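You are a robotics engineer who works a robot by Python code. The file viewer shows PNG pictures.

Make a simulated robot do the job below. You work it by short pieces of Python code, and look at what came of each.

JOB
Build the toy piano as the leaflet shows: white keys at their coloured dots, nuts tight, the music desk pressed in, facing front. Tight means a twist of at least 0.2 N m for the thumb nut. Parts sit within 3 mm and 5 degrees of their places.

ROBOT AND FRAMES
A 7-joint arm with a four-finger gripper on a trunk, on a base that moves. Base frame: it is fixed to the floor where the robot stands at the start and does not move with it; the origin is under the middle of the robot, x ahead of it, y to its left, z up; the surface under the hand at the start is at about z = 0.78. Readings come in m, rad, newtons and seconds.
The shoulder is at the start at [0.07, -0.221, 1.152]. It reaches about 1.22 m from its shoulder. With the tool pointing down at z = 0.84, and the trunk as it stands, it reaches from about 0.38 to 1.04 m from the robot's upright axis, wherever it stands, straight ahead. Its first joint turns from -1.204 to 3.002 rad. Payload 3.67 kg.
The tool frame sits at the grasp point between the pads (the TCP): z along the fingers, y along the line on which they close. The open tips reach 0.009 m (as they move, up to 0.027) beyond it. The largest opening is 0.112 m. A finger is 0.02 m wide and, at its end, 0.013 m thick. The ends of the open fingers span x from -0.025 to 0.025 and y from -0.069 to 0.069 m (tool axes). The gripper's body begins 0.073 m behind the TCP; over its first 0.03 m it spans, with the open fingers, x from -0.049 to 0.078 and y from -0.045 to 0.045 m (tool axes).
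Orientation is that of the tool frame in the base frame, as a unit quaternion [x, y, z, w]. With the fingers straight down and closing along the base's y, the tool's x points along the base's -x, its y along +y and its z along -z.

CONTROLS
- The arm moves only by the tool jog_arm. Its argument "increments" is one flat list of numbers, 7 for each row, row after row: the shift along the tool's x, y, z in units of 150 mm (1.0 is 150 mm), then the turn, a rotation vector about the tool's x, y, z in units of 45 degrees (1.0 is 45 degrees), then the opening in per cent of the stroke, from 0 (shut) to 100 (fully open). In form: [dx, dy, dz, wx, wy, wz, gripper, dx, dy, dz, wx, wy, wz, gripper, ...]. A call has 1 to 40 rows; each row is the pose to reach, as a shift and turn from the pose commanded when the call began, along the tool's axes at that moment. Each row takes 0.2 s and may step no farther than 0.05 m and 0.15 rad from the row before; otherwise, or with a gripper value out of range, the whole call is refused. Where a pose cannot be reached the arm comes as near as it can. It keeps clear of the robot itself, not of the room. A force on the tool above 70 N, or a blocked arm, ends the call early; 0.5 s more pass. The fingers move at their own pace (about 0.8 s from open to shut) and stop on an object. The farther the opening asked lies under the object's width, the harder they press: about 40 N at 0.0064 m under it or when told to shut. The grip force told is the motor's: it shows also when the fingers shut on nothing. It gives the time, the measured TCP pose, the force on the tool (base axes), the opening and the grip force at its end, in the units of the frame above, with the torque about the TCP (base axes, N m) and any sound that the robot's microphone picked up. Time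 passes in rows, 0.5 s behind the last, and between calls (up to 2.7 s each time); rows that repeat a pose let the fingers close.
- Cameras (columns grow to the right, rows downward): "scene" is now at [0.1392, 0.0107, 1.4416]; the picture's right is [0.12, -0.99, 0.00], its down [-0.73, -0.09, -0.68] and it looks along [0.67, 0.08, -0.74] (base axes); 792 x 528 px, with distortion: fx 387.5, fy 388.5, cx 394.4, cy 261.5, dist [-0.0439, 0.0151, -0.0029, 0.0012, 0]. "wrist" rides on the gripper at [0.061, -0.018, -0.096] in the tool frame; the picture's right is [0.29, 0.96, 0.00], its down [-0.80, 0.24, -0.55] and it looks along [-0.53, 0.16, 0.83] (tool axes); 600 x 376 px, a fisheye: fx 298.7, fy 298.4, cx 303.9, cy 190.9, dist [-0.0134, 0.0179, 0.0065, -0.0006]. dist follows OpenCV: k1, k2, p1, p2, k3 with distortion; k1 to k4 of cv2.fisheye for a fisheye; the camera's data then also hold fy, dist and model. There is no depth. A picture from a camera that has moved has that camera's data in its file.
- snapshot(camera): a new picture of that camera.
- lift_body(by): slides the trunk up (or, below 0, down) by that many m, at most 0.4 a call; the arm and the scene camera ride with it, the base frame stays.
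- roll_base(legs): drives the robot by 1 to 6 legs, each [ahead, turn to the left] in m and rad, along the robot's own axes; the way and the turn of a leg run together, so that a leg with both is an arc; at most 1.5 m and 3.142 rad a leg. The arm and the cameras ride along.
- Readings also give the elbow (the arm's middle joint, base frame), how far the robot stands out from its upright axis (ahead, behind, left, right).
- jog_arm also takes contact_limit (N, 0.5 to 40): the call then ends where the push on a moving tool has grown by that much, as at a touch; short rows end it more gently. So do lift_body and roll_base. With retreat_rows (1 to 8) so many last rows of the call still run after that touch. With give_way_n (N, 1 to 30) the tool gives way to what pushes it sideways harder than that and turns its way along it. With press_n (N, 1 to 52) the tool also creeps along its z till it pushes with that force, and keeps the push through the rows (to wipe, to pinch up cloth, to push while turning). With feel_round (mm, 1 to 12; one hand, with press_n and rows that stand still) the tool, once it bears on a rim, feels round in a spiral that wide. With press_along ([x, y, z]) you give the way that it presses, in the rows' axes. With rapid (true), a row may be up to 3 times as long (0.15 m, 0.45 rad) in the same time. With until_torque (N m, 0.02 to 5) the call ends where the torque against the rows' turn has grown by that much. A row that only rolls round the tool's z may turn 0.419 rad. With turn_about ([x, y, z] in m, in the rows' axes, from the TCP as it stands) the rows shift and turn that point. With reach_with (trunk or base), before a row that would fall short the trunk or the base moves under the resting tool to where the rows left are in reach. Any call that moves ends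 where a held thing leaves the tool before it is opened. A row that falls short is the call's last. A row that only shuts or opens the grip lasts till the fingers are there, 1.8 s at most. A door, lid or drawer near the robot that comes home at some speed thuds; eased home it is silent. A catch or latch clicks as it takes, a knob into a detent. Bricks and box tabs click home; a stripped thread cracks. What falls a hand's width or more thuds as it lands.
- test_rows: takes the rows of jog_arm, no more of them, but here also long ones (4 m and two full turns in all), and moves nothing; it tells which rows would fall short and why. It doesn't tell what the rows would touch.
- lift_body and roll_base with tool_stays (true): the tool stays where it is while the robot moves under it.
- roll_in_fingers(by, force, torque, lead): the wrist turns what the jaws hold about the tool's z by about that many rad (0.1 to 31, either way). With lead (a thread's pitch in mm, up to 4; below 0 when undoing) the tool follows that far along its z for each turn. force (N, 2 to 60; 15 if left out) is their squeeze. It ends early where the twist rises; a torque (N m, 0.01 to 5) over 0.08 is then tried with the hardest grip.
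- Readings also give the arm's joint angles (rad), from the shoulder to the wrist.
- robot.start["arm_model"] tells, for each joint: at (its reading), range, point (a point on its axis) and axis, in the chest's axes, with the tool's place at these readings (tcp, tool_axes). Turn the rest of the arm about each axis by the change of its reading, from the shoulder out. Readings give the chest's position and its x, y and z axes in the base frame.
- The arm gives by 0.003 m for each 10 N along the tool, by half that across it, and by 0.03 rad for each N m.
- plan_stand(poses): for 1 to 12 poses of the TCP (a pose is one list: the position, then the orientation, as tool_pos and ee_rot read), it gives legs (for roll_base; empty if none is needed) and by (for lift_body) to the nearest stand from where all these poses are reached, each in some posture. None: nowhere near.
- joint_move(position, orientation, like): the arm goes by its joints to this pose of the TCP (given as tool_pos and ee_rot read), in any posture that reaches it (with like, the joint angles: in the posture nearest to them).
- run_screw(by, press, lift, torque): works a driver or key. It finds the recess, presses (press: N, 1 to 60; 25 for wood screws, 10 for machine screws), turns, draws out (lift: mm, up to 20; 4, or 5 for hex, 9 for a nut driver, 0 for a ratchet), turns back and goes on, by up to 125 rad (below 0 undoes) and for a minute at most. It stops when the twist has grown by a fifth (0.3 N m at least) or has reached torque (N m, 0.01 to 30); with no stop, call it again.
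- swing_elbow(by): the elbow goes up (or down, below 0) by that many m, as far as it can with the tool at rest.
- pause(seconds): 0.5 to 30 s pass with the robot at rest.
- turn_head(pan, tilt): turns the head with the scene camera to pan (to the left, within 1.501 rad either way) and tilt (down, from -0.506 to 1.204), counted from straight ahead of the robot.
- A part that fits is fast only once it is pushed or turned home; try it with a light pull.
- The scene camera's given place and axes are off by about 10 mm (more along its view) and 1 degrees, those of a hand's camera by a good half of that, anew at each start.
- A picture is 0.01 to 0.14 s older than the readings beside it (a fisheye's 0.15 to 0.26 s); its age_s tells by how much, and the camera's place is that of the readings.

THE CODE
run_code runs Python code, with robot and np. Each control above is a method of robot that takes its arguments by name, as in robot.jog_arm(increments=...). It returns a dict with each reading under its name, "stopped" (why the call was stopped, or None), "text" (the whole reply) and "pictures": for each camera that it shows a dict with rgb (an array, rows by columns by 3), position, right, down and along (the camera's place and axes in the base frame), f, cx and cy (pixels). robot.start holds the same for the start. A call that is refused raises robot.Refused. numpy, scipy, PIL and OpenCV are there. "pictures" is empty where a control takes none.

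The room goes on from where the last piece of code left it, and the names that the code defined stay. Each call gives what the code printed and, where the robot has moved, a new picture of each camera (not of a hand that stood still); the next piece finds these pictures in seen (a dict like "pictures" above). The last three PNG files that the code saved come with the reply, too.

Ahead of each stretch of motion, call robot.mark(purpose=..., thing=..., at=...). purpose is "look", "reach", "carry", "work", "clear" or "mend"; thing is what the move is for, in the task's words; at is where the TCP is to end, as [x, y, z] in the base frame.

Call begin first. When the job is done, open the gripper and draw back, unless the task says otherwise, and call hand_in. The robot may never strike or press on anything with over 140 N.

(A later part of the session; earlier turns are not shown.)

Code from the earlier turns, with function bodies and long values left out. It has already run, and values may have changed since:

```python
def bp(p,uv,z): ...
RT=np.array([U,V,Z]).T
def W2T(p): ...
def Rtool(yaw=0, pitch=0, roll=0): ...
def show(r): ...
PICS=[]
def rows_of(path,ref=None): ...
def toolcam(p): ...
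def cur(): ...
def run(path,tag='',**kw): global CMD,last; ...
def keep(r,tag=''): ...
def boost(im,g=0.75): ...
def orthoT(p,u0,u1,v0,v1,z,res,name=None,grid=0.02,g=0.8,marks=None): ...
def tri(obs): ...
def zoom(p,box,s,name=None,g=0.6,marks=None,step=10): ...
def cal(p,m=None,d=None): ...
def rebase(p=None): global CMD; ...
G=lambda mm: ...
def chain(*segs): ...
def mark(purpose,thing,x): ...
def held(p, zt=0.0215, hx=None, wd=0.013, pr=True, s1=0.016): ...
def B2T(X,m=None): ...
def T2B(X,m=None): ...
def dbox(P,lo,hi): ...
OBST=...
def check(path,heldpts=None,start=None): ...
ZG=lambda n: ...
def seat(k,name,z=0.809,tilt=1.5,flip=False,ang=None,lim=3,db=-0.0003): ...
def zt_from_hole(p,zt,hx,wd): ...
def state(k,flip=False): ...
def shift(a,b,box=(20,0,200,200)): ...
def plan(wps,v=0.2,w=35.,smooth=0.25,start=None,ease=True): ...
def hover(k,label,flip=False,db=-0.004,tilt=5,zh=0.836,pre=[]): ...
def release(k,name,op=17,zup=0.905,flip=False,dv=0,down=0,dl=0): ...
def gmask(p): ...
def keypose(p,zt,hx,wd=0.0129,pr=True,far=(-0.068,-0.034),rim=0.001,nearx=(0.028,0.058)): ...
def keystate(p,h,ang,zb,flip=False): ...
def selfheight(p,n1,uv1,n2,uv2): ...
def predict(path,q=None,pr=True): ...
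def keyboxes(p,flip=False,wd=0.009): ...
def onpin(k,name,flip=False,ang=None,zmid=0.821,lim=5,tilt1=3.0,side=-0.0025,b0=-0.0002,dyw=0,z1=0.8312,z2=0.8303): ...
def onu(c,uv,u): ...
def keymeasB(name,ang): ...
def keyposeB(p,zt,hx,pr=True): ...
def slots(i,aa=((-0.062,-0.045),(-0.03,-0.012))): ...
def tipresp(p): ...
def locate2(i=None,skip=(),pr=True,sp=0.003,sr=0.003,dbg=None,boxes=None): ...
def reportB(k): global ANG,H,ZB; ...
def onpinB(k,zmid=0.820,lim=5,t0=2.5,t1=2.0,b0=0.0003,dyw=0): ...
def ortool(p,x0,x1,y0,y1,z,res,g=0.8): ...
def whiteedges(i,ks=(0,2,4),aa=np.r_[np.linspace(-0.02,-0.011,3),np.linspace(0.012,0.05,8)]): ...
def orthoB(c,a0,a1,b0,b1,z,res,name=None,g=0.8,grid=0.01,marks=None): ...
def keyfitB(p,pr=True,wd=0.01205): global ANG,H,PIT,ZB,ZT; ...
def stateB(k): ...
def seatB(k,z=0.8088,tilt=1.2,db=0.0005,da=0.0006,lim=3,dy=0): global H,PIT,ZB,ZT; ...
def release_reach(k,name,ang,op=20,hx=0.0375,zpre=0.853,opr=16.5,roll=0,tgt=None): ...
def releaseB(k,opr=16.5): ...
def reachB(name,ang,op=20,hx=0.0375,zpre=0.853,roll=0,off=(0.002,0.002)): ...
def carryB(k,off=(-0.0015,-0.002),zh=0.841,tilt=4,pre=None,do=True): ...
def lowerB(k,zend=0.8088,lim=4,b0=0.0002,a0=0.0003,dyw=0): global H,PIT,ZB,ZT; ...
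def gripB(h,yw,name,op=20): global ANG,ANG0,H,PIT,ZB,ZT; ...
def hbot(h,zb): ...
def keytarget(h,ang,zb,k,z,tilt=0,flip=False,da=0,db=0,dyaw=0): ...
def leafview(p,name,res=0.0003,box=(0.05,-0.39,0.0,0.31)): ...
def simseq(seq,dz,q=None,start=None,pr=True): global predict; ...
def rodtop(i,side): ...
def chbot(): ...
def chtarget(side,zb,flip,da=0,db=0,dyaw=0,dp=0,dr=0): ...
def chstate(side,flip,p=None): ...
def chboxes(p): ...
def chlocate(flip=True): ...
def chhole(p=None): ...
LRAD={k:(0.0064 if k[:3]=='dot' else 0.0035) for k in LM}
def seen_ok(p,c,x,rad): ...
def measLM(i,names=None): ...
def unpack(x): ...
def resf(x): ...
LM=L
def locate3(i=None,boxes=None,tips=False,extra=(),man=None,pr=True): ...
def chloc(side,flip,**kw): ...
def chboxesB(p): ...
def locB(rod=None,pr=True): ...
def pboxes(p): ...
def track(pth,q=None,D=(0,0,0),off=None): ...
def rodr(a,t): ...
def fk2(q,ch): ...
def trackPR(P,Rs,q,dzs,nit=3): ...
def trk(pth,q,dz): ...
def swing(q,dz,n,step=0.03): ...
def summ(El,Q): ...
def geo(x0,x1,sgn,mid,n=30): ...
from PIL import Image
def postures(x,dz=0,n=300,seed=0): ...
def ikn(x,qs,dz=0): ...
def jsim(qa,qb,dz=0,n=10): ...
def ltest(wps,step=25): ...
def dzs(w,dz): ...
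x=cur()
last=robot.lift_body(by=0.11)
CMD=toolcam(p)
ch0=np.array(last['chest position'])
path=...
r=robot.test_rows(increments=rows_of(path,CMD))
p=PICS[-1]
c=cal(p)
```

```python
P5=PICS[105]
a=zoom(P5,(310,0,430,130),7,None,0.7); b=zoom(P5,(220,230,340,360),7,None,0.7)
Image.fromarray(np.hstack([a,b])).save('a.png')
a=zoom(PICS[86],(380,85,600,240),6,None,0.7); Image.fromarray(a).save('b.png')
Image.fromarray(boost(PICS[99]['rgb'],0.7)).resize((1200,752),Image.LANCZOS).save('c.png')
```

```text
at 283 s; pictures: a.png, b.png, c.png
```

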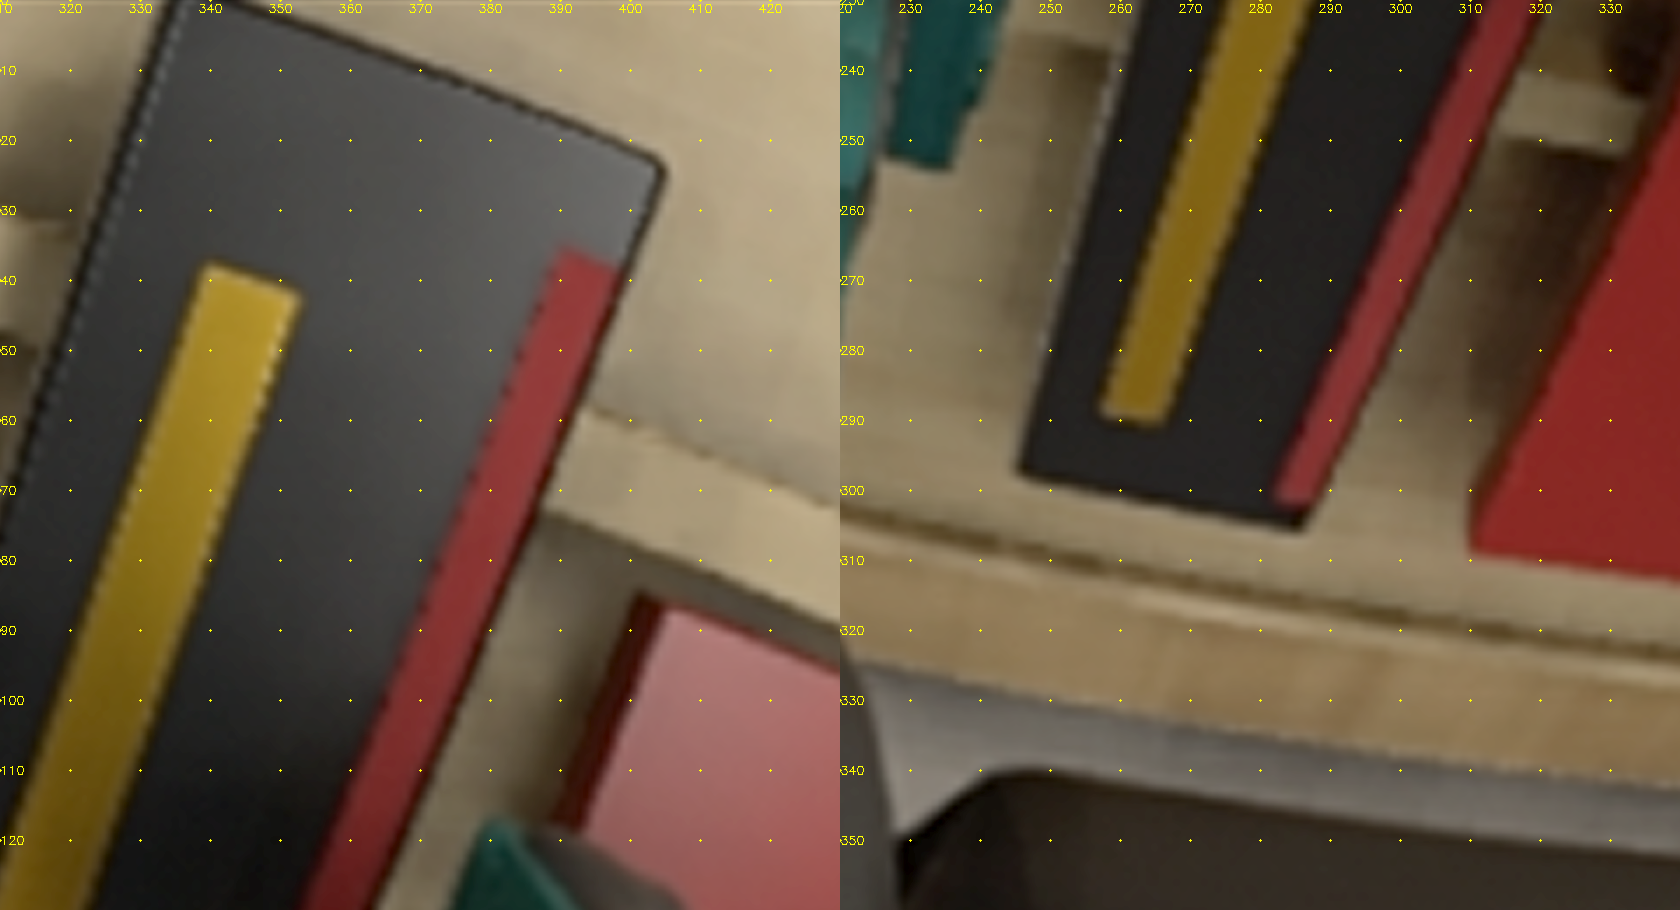

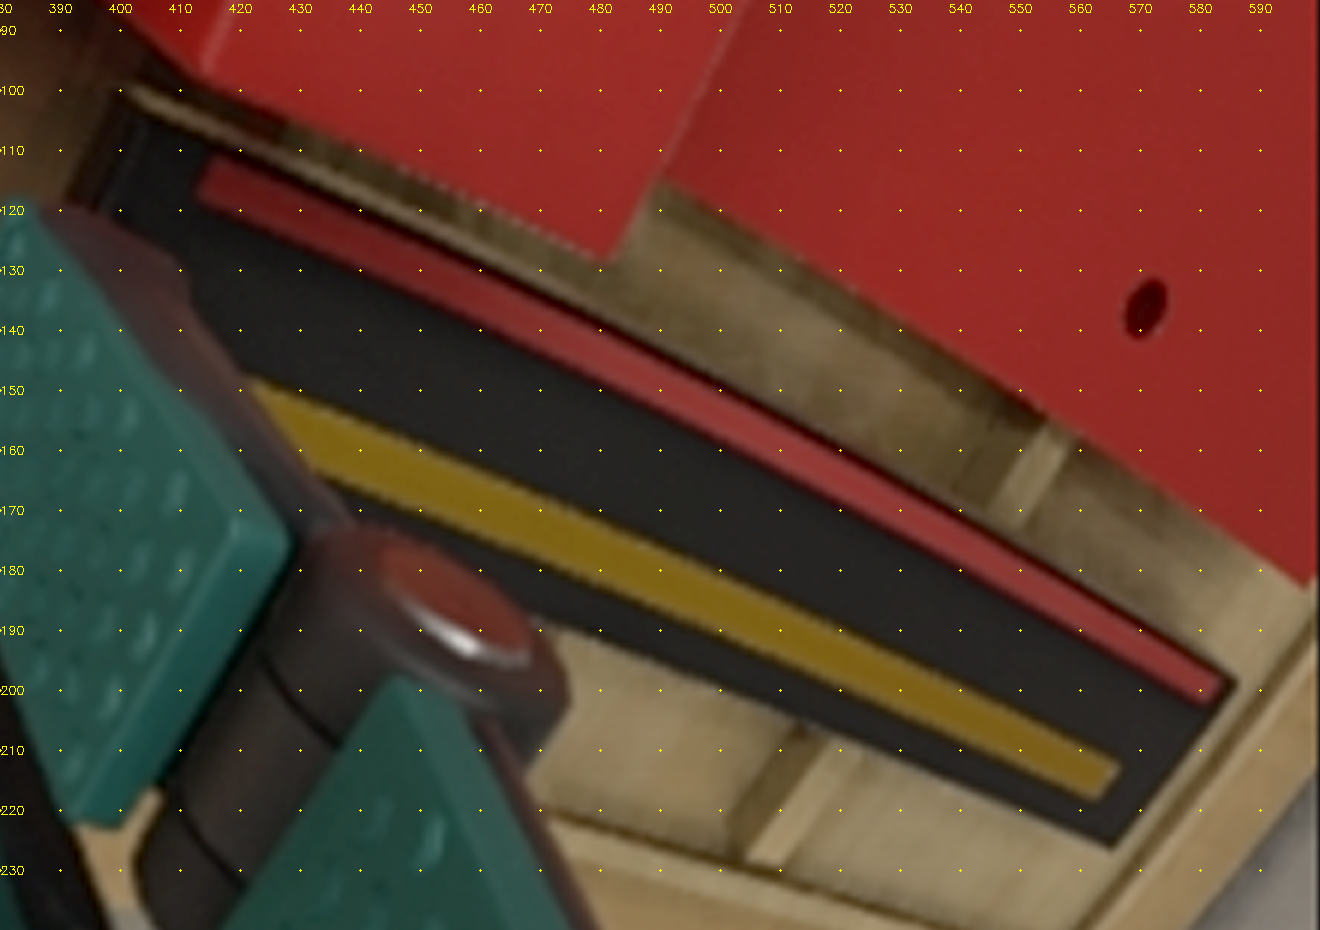

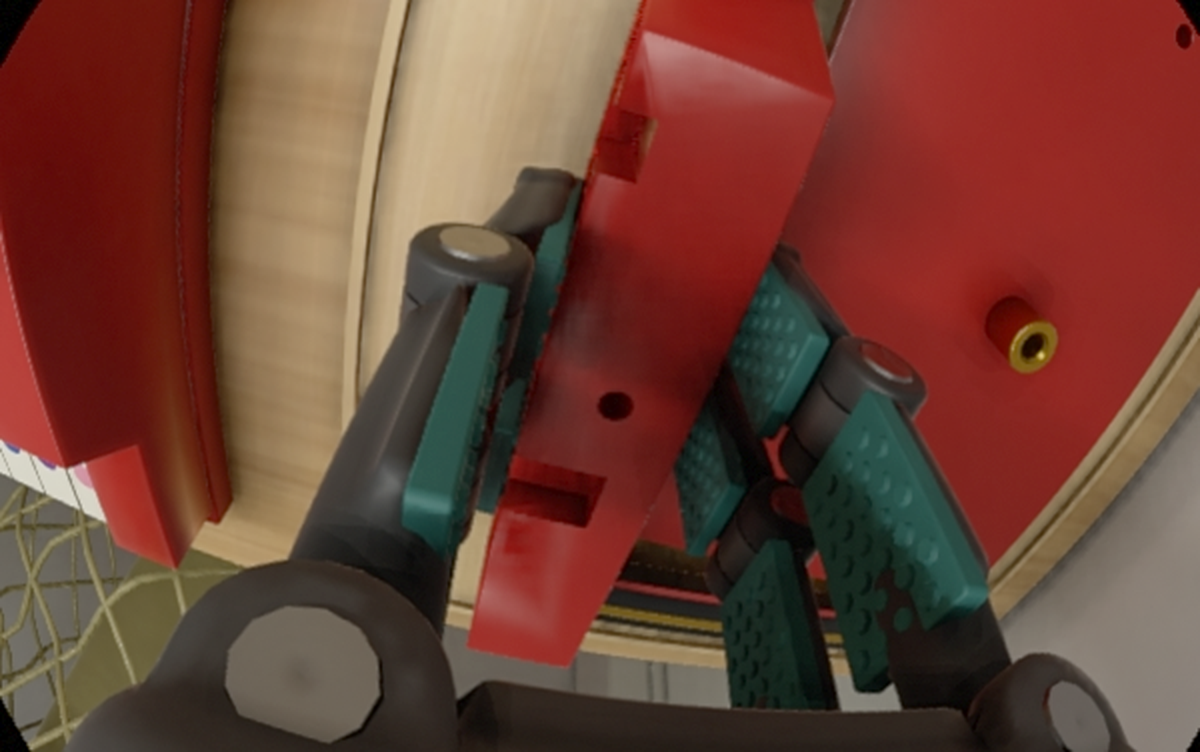

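```python
c5=cal(P5); c6=cal(PICS[86],d=np.zeros(6))
for nm,a,b in [('goldB',(266.3,290.7),(566.5,212.8)),('goldF',(257.3,289.5),(562.7,218.3)),('farB',(286,305.8),(586.3,198.8)),('farF',(245.3,297.8),(565.7,226.3)),('rednear',(390.3,34.8),(412,116.8)),('redfar',(282.2,301.3),(580.7,202.5)),('lid',(312.5,309),(597.5,183)),('nearB',(404.3,24.3),(404.5,104.3))]:
    X,e=tri([(c5,np.array(a)),(c6,np.array(b))]); print(nm,W2T(X).round(4),e)
print('cam',W2T(c5['position']).round(4))
for z in(0.797,0.799,0.801,0.803):
    print(z,'lid top corner',W2T(bp(c5,[(405.3,86.5),(393,118)],z)).round(4).tolist(),'board',W2T(bp(c5,[(405.3,24.3),(386.5,73),(363,130)],z)).round(4).tolist())
print('lid bottom corner on tray',W2T(bp(c5,[(401.3,84.5)],0.791)).round(4),W2T(bp(c5,[(401.3,84.5)],0.784)).round(4))
q=held(P5); Image.fromarray(np.hstack([ortool(P5,-0.03,0.035,-0.045,0.045,0.0268,0.0001),ortool(P5,-0.03,0.035,-0.045,0.045,0.0454,0.0001)])).save('a.png')
```

```text
goldB [ 0.5624 -0.6726  0.8045] [array([-0.1, -0.3]), array([0.3, 0.1])]
goldF [ 0.5559 -0.6746  0.8035] [array([-0.1, -0.3]), array([0.2, 0.1])]
farB [ 0.581  -0.6913  0.8022] [array([-0. , -0.1]), array([0.1, 0. ])]
farF [ 0.5487 -0.6917  0.8014] [array([0. , 0.1]), array([-0.1, -0. ])]
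rednear [ 0.583  -0.4926  0.8033] [array([0. , 0.1]), array([-0.1,  0. ])]
redfar [ 0.5763 -0.6825  0.8045] [array([-0.1, -0.3]), array([0.2, 0.1])]
lid [ 0.5994 -0.6802  0.8088] [array([-0.1, -0.5]), array([0.4, 0.1])]
nearB [ 0.5878 -0.4857  0.8028] [array([0.2, 0.4]), array([-0.4,  0.1])]
cam [ 0.5451 -0.4959  0.9374]
0.797 lid top corner [[0.6006, -0.514, 0.797], [0.6006, -0.5317, 0.797]] board [[0.5899, -0.485, 0.797], [0.5891, -0.5108, 0.797], [0.5878, -0.5425, 0.797]]
0.799 lid top corner [[0.5998, -0.5138, 0.799], [0.5998, -0.5312, 0.799]] board [[0.5893, -0.4851, 0.799], [0.5885, -0.5106, 0.799], [0.5872, -0.5418, 0.799]]
0.801 lid top corner [[0.599, -0.5135, 0.801], [0.599, -0.5306, 0.801]] board [[0.5887, -0.4853, 0.801], [0.5878, -0.5103, 0.801], [0.5865, -0.5412, 0.801]]
0.803 lid top corner [[0.5982, -0.5133, 0.803], [0.5982, -0.5301, 0.803]] board [[0.588, -0.4854, 0.803], [0.5872, -0.5101, 0.803], [0.5859, -0.5405, 0.803]]
lid bottom corner on tray [[ 0.6005 -0.5145  0.791 ]] [[ 0.6032 -0.5154  0.784 ]]
at 283 s; pictures: a.png
```

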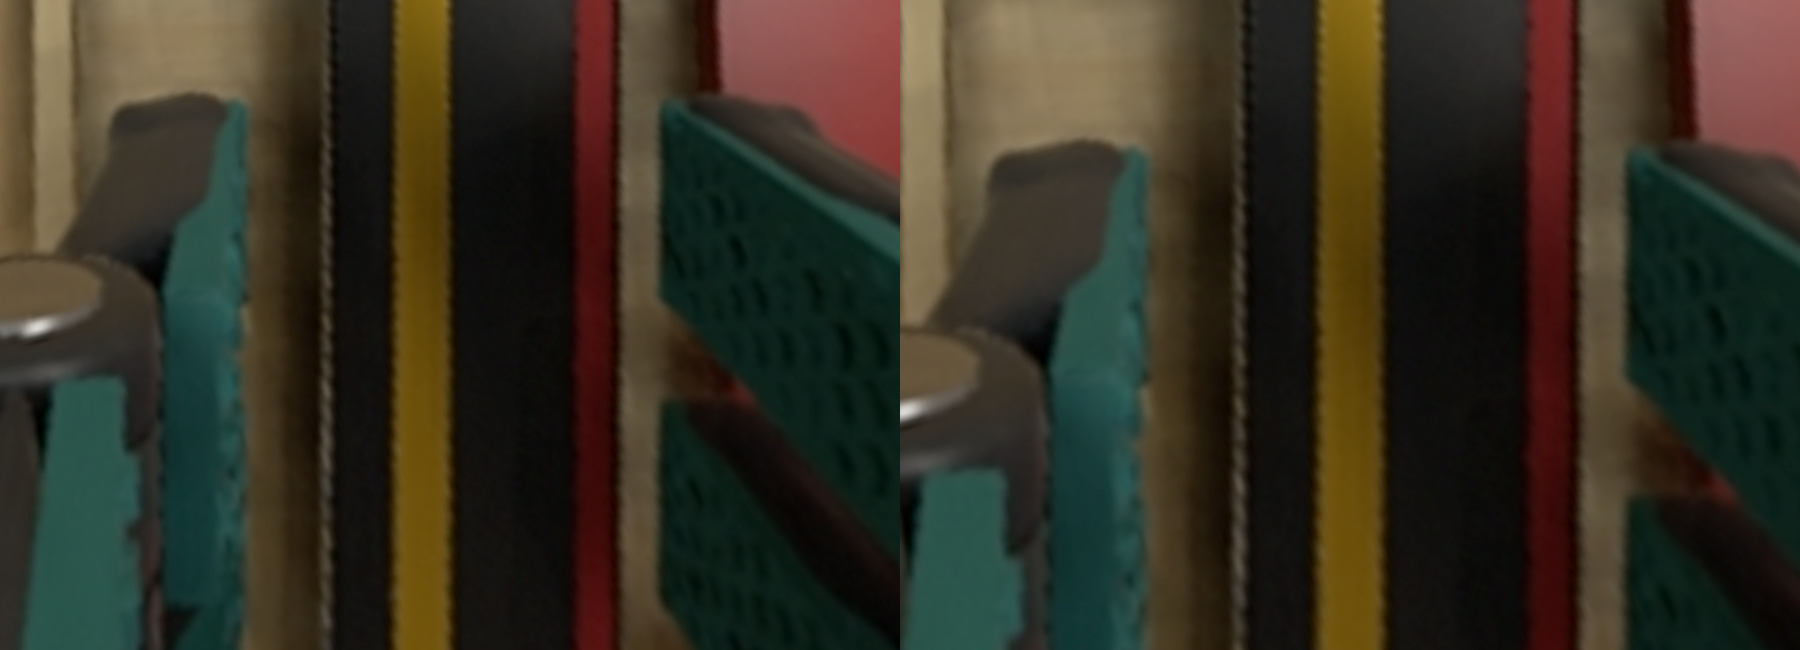

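```python
rebase(P5); g=G(40)
path=chain(([[0.571,-0.486,0.838,-90.5,0,0,g],[0.571,-0.483,0.8237,-90.5,0,0,g,0.035]],dict(v=0.1,smooth=0.2)),([[0.559,-0.483,0.8237,-90.3,0,0,g]],dict(v=0.03,smooth=0.15)))
print(path.round(4)); mark('work','front rail',path[-1]); run(path,'rail drawn')
p=PICS[-1]; c=cal(p); orthoT(c,0.52,0.64,-0.72,-0.46,0.802,0.0002,'c.png',grid=0.02);
```

```text
[[  0.5644  -0.5437   0.8463 -91.7316  -0.2383   0.116   35.6506]
 [  0.5664  -0.5259   0.8437 -91.35    -0.1645   0.0801  35.6506]
 [  0.5686  -0.5073   0.8411 -90.9544  -0.0879   0.0428  35.6506]
 [  0.5705  -0.4904   0.838  -90.596   -0.0186   0.009   35.6506]
 [  0.571   -0.4849   0.8325 -90.5001  -0.       0.      35.6506]
 [  0.571   -0.4835   0.8263 -90.5      0.       0.      35.6506]
 [  0.571   -0.483    0.8239 -90.5      0.       0.      35.6506]
 [  0.571   -0.483    0.8237 -90.5      0.       0.      35.6506]
 [  0.5679  -0.483    0.8237 -90.4482   0.       0.      35.6506]
 [  0.5621  -0.483    0.8237 -90.3518   0.       0.      35.6506]
 [  0.5592  -0.483    0.8237 -90.3036   0.       0.      35.6506]
 [  0.559   -0.483    0.8237 -90.3      0.       0.      35.6506]]
stopped: None | t 286.2 | T [ 0.5617 -0.4852  0.8228] | F [0.2, 0.0, -0.1] M [0.01, 0.05, -0.01] | w 0.041 0.0
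  q [2.522, 1.293, -0.445, 2.058, 1.147, 0.525, -0.539] elbowT [ 0.412 -0.659  1.466] []
  # 106 cam-derived T [ 0.5609 -0.4836  0.8233] [-90.79   0.06   0.01] | minus cmd mm [ 1.9 -0.6 -0.4] read-cmd [ 2.7 -2.2 -0.9]
at 286 s; pictures: scene, wrist, c.png
```

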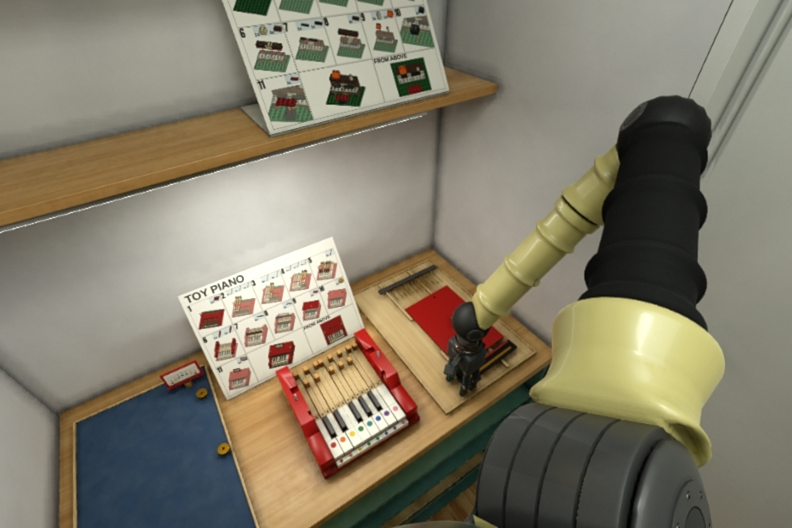

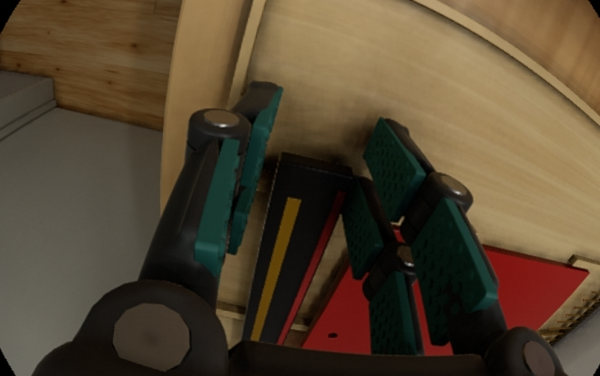

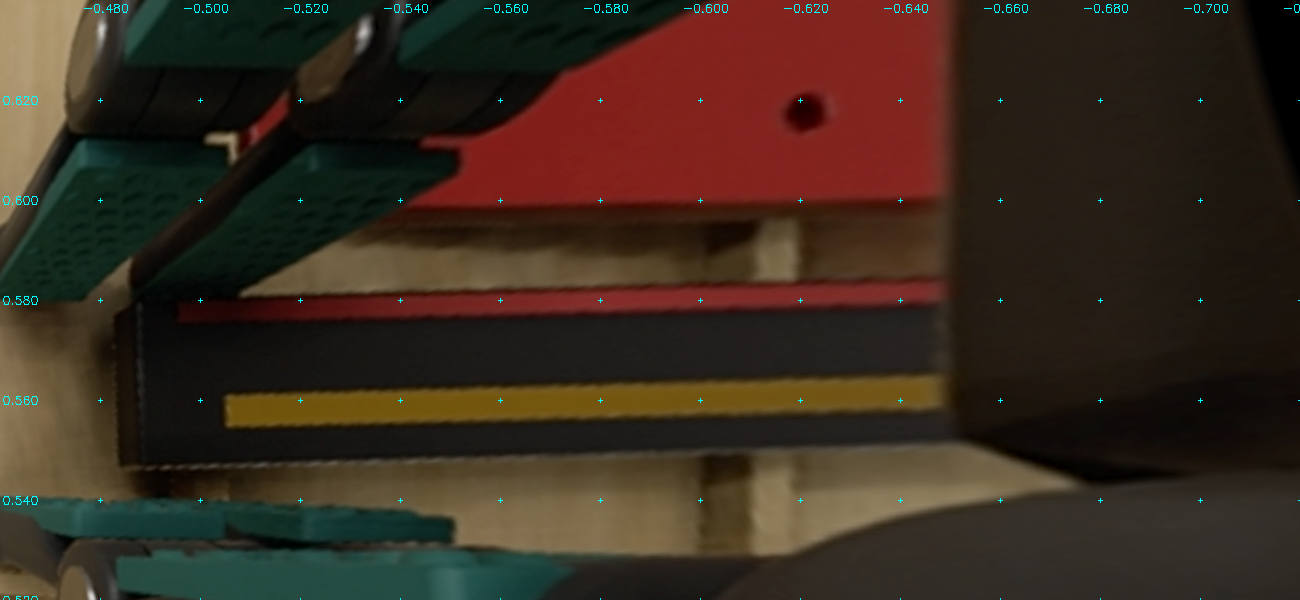

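```python
rebase(); g=G(40); print(cur().round(4))
path=chain(([[0.5622,-0.492,0.8237,-89.5,0,0,g,0.04],[0.5632,-0.546,0.8237,-88.55,0,0,g],[0.5634,-0.553,0.8175,-88.55,0,0,g,0.03]],dict(v=0.06,smooth=0.15)),('grip',G(26),3))
El,Q=predict(path); print(path.round(4)); mark('reach','front rail',path[-1]); run(path,'rail grip')
p=PICS[-1]; c=cal(p); orthoT(c,0.52,0.64,-0.72,-0.46,0.802,0.0002,'c.png',grid=0.02);
```

```text
[  0.5609  -0.4836   0.8233 -90.7927   0.0575   0.0081  35.6506]
elbow end [ 0.433 -0.646  1.494] min v -0.660 max u 0.434 q end [ 2.49  1.22 -0.54  1.95  1.33  0.35 -0.76] limit margin [0.45 1.28 2.02 0.46 1.54 1.49 2.24]
[[  0.5614  -0.4872   0.8234 -90.2453   0.0331   0.0047  35.6506]
 [  0.5622  -0.4954   0.8237 -89.4621   0.0011   0.0002  35.6506]
 [  0.5625  -0.5061   0.8237 -89.2521   0.       0.      35.6506]
 [  0.5627  -0.5168   0.8237 -89.0633   0.       0.      35.6506]
 [  0.5629  -0.5276   0.8237 -88.8745   0.       0.      35.6506]
 [  0.5631  -0.5383   0.8237 -88.6857   0.       0.      35.6506]
 [  0.5632  -0.5469   0.8226 -88.5555   0.       0.      35.6506]
 [  0.5633  -0.5511   0.8192 -88.55     0.       0.      35.6506]
 [  0.5634  -0.5529   0.8176 -88.55     0.       0.      35.6506]
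 [  0.5634  -0.553    0.8175 -88.55     0.       0.      35.6506]
 [  0.5634  -0.553    0.8175 -88.55     0.       0.      23.1729]
 [  0.5634  -0.553    0.8175 -88.55     0.       0.      23.1729]
 [  0.5634  -0.553    0.8175 -88.55     0.       0.      23.1729]]
stopped: None | t 289.7 | T [ 0.5643 -0.5542  0.8173] | F [0.1, -0.2, -0.4] M [0.01, 0.04, 0.04] | w 0.0333 39.0
  q [2.499, 1.218, -0.541, 1.955, 1.342, 0.351, -0.784] elbowT [ 0.43  -0.646  1.494] ['mean force: [-0.18, 0.06, -0.3]']
  # 107 cam-derived T [ 0.5649 -0.5538  0.8177] [-88.19  -0.37   0.  ] | minus cmd mm [ 1.5 -0.8  0.2] read-cmd [ 0.9 -1.2 -0.2]
at 290 s; pictures: scene, wrist, c.png
```

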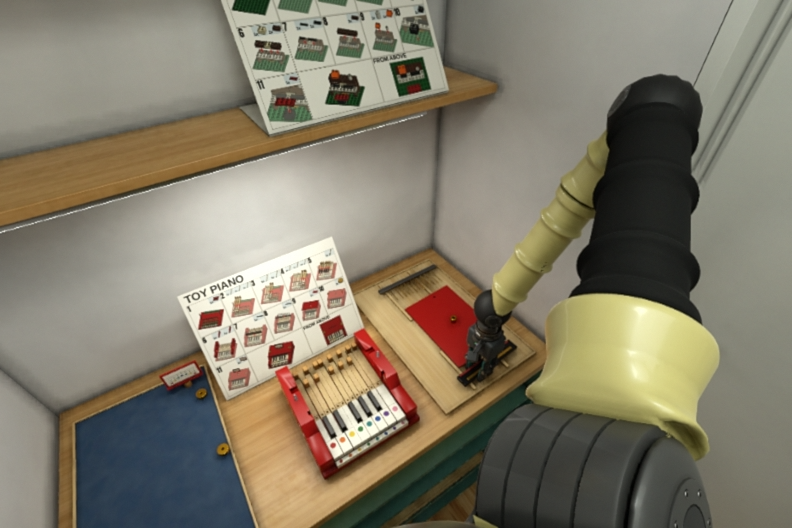

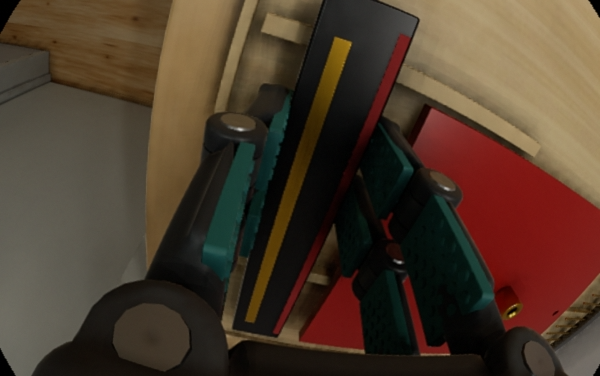

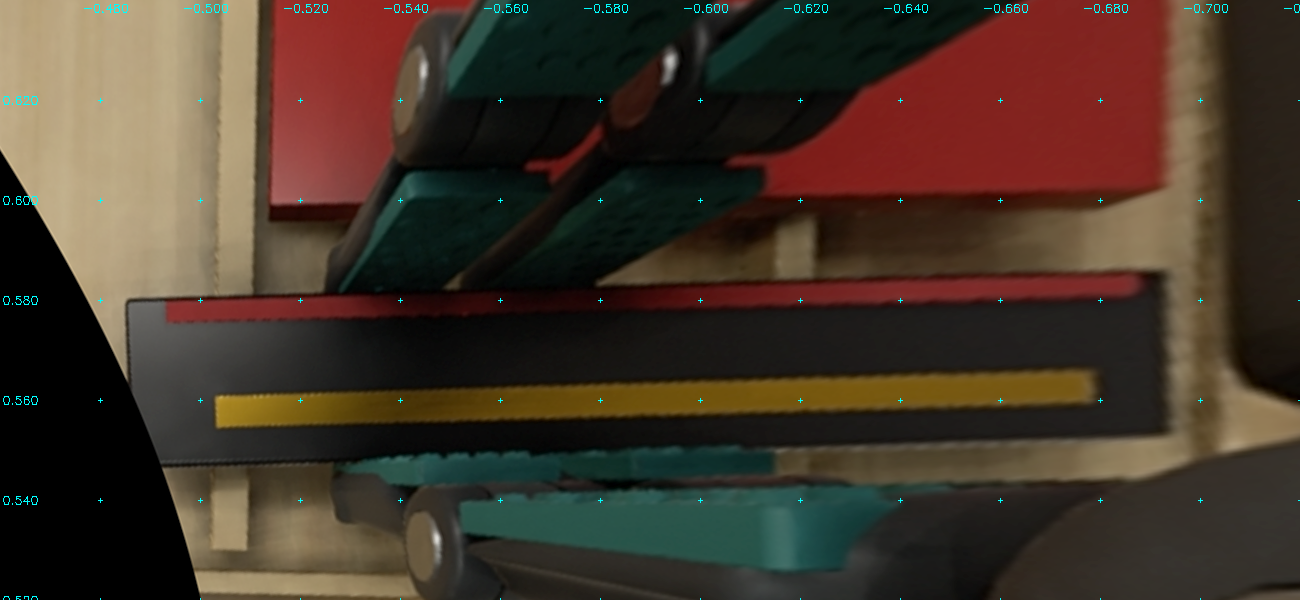

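```python
rebase(); g=G(26)
BP=np.array([[x,y,z] for x in np.linspace(-0.138,0.068,30) for y in(-0.0166,0.0166) for z in(0.0147,0.0235)])
def railpose(a,b,zb,roll=83,yaw=87.7,pitch=0,pt=np.array([-0.035,0.0166,0.019])):
    R=RT.T@Rtool(yaw,pitch,roll); return np.r_[np.ravel(B2T(np.array([a,b,zb])))-R@pt,yaw,pitch,roll]
xh=railpose(-0.004,0,0.885); print(xh)
w=[[0.562,-0.553,0.85,-88.5,0,0,g,0.1],[0.575,-0.52,0.92,-72,0,5,g],[0.66,-0.40,0.965,-20,0,40,g],[0.66,-0.3,0.95,40,0,75,g],[0.648,-0.252,0.925,87.7,0,83,g],list(xh)+[g,0.06]]
path=plan(w,v=0.2,w=36); check(path,BP); El,Q=predict(path); print(El[::3].round(2))
r=robot.test_rows(increments=rows_of(path,CMD)); print(r['text'])
xe=railpose(-0.003,0,0.853); pp=np.vstack([path[::2],path[-1],list(xe)+[g]]); print(robot.test_rows(increments=rows_of(pp,CMD))['text'])
```

```text
[ 0.6533 -0.2488  0.9038 87.7     0.     83.    ]
rows 34 clearance mm: {'hand-cheekR': (35, 34.0), 'held-cheekR': (19, 34.0)}
elbow end [0.644 0.032 1.268] min v -0.645 max u 0.690 q end [ 1.41 -0.24 -0.39  2.21  0.55  1.96 -0.87] limit margin [0.38 0.16 1.96 0.23 1.12 0.03 1.44]
[[ 0.44 -0.64  1.5 ]
 [ 0.47 -0.6   1.58]
 [ 0.49 -0.57  1.59]
 [ 0.56 -0.5   1.6 ]
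 [ 0.62 -0.4   1.6 ]
 [ 0.66 -0.29  1.58]
 [ 0.69 -0.18  1.55]
 [ 0.69 -0.09  1.49]
 [ 0.68 -0.02  1.42]
 [ 0.66  0.02  1.34]
 [ 0.65  0.03  1.28]
 [ 0.64  0.03  1.27]]
every row is in reach
every row is in reach
at 290 s; pictures: scene, wrist
```

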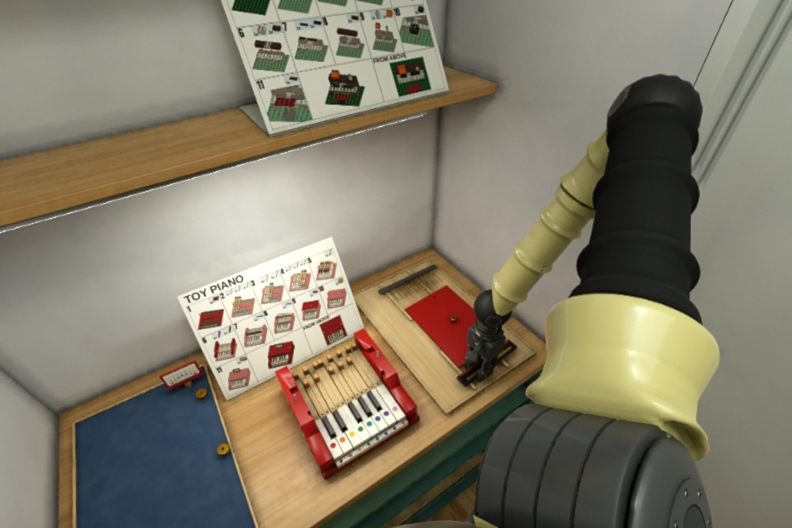

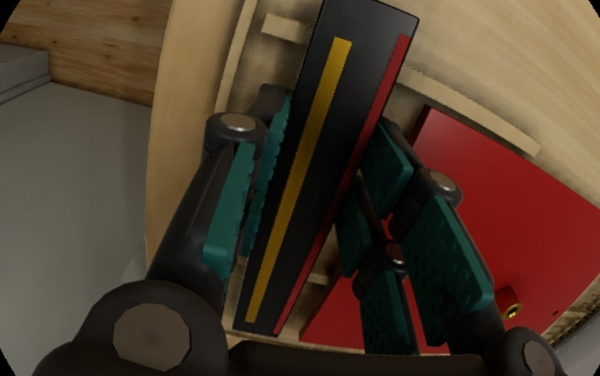

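```python
for k in('Bhole','lidh1'): LM.pop(k,None); LRAD.pop(k,None)
OBST['cheekL']=lambda Q:np.minimum(dbox(T2B(Q),[-0.022,0.098,0.79],[0.149,0.1315,0.8645]),dbox(T2B(Q),[-0.111,0.098,0.79],[-0.02,0.1315,0.83]))
OBST['keys']=lambda Q:np.minimum(dbox(T2B(Q),[-0.066,-0.085,0.79],[-0.0115,0.085,0.834]),dbox(T2B(Q),[-0.112,-0.096,0.79],[0.14,0.096,0.824]))
check(path,BP); mark('carry','front rail',path[-1]); run(path,'rail hover')
p=PICS[-1]; Image.fromarray(boost(p['rgb'],0.7)).resize((1500,940),Image.LANCZOS).save('a.png')
```

```text
rows 34 clearance mm: {'hand-cheekR': (35, 34.0), 'hand-keys': (39, 34.0), 'held-cheekR': (19, 34.0), 'held-cheekL': (20, 34.0)}
stopped: None | t 296.6 | T [ 0.6531 -0.2486  0.9033] | F [0.0, 0.3, -0.7] M [0.0, 0.02, -0.01] | w 0.0333 39.2
  q [1.412, -0.237, -0.387, 2.211, 0.548, 1.962, -0.873] elbowT [0.644 0.035 1.268] []
  # 108 cam-derived T [ 0.6516 -0.2457  0.9025] [87.62 -0.27 82.81] | minus cmd mm [-1.7  3.1 -1.3] read-cmd [-0.3  0.2 -0.5]
at 297 s; pictures: scene, wrist, a.png
```

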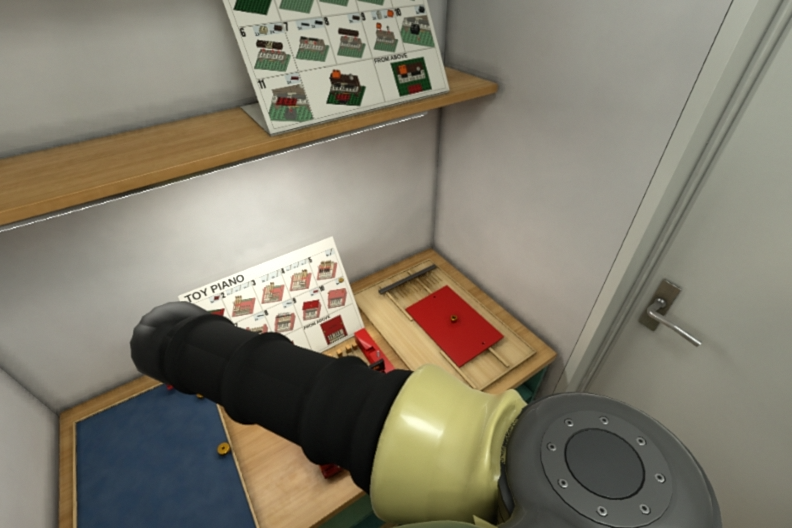

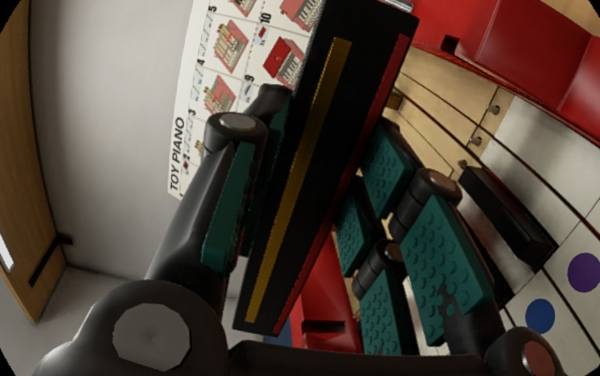

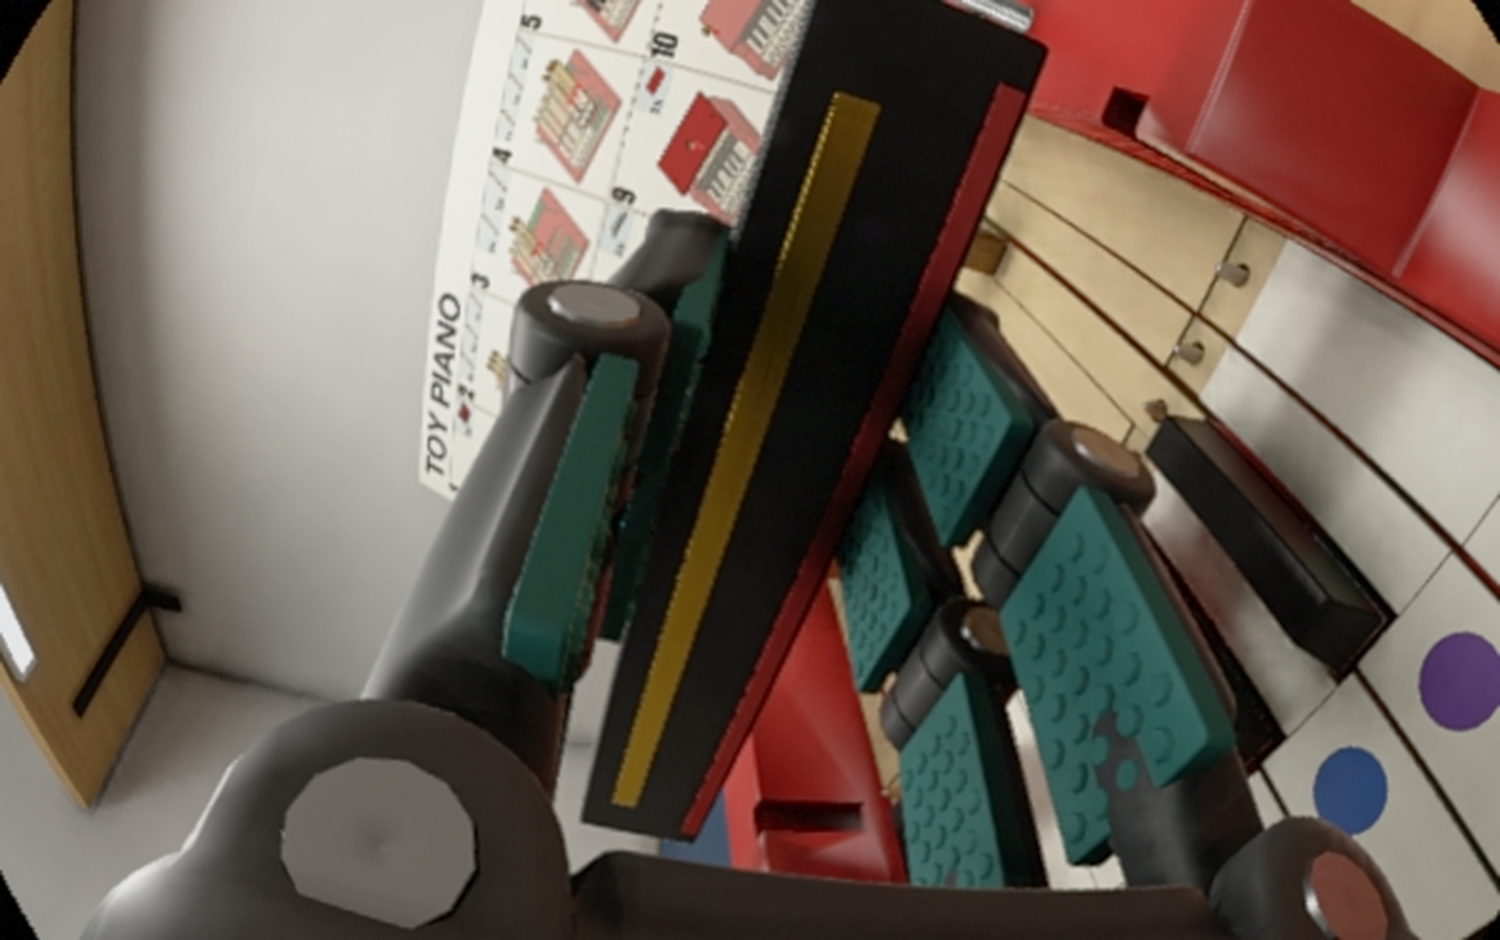

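```python
P8=PICS[108]
a=zoom(P8,(385,0,505,100),9,None,0.6); b=zoom(P8,(270,280,370,380),9,None,0.5)
Image.fromarray(np.hstack([a,b])).save('a.png')
a=zoom(P8,(440,80,600,200),8,None,0.8); Image.fromarray(a).save('b.png')
a=zoom(PICS[107],(310,0,430,70),8,None,0.6); b=zoom(PICS[107],(220,290,340,360),8,None,0.6); Image.fromarray(np.hstack([a,b])).save('c.png')
```

```text
at 297 s; pictures: a.png, b.png, c.png
```

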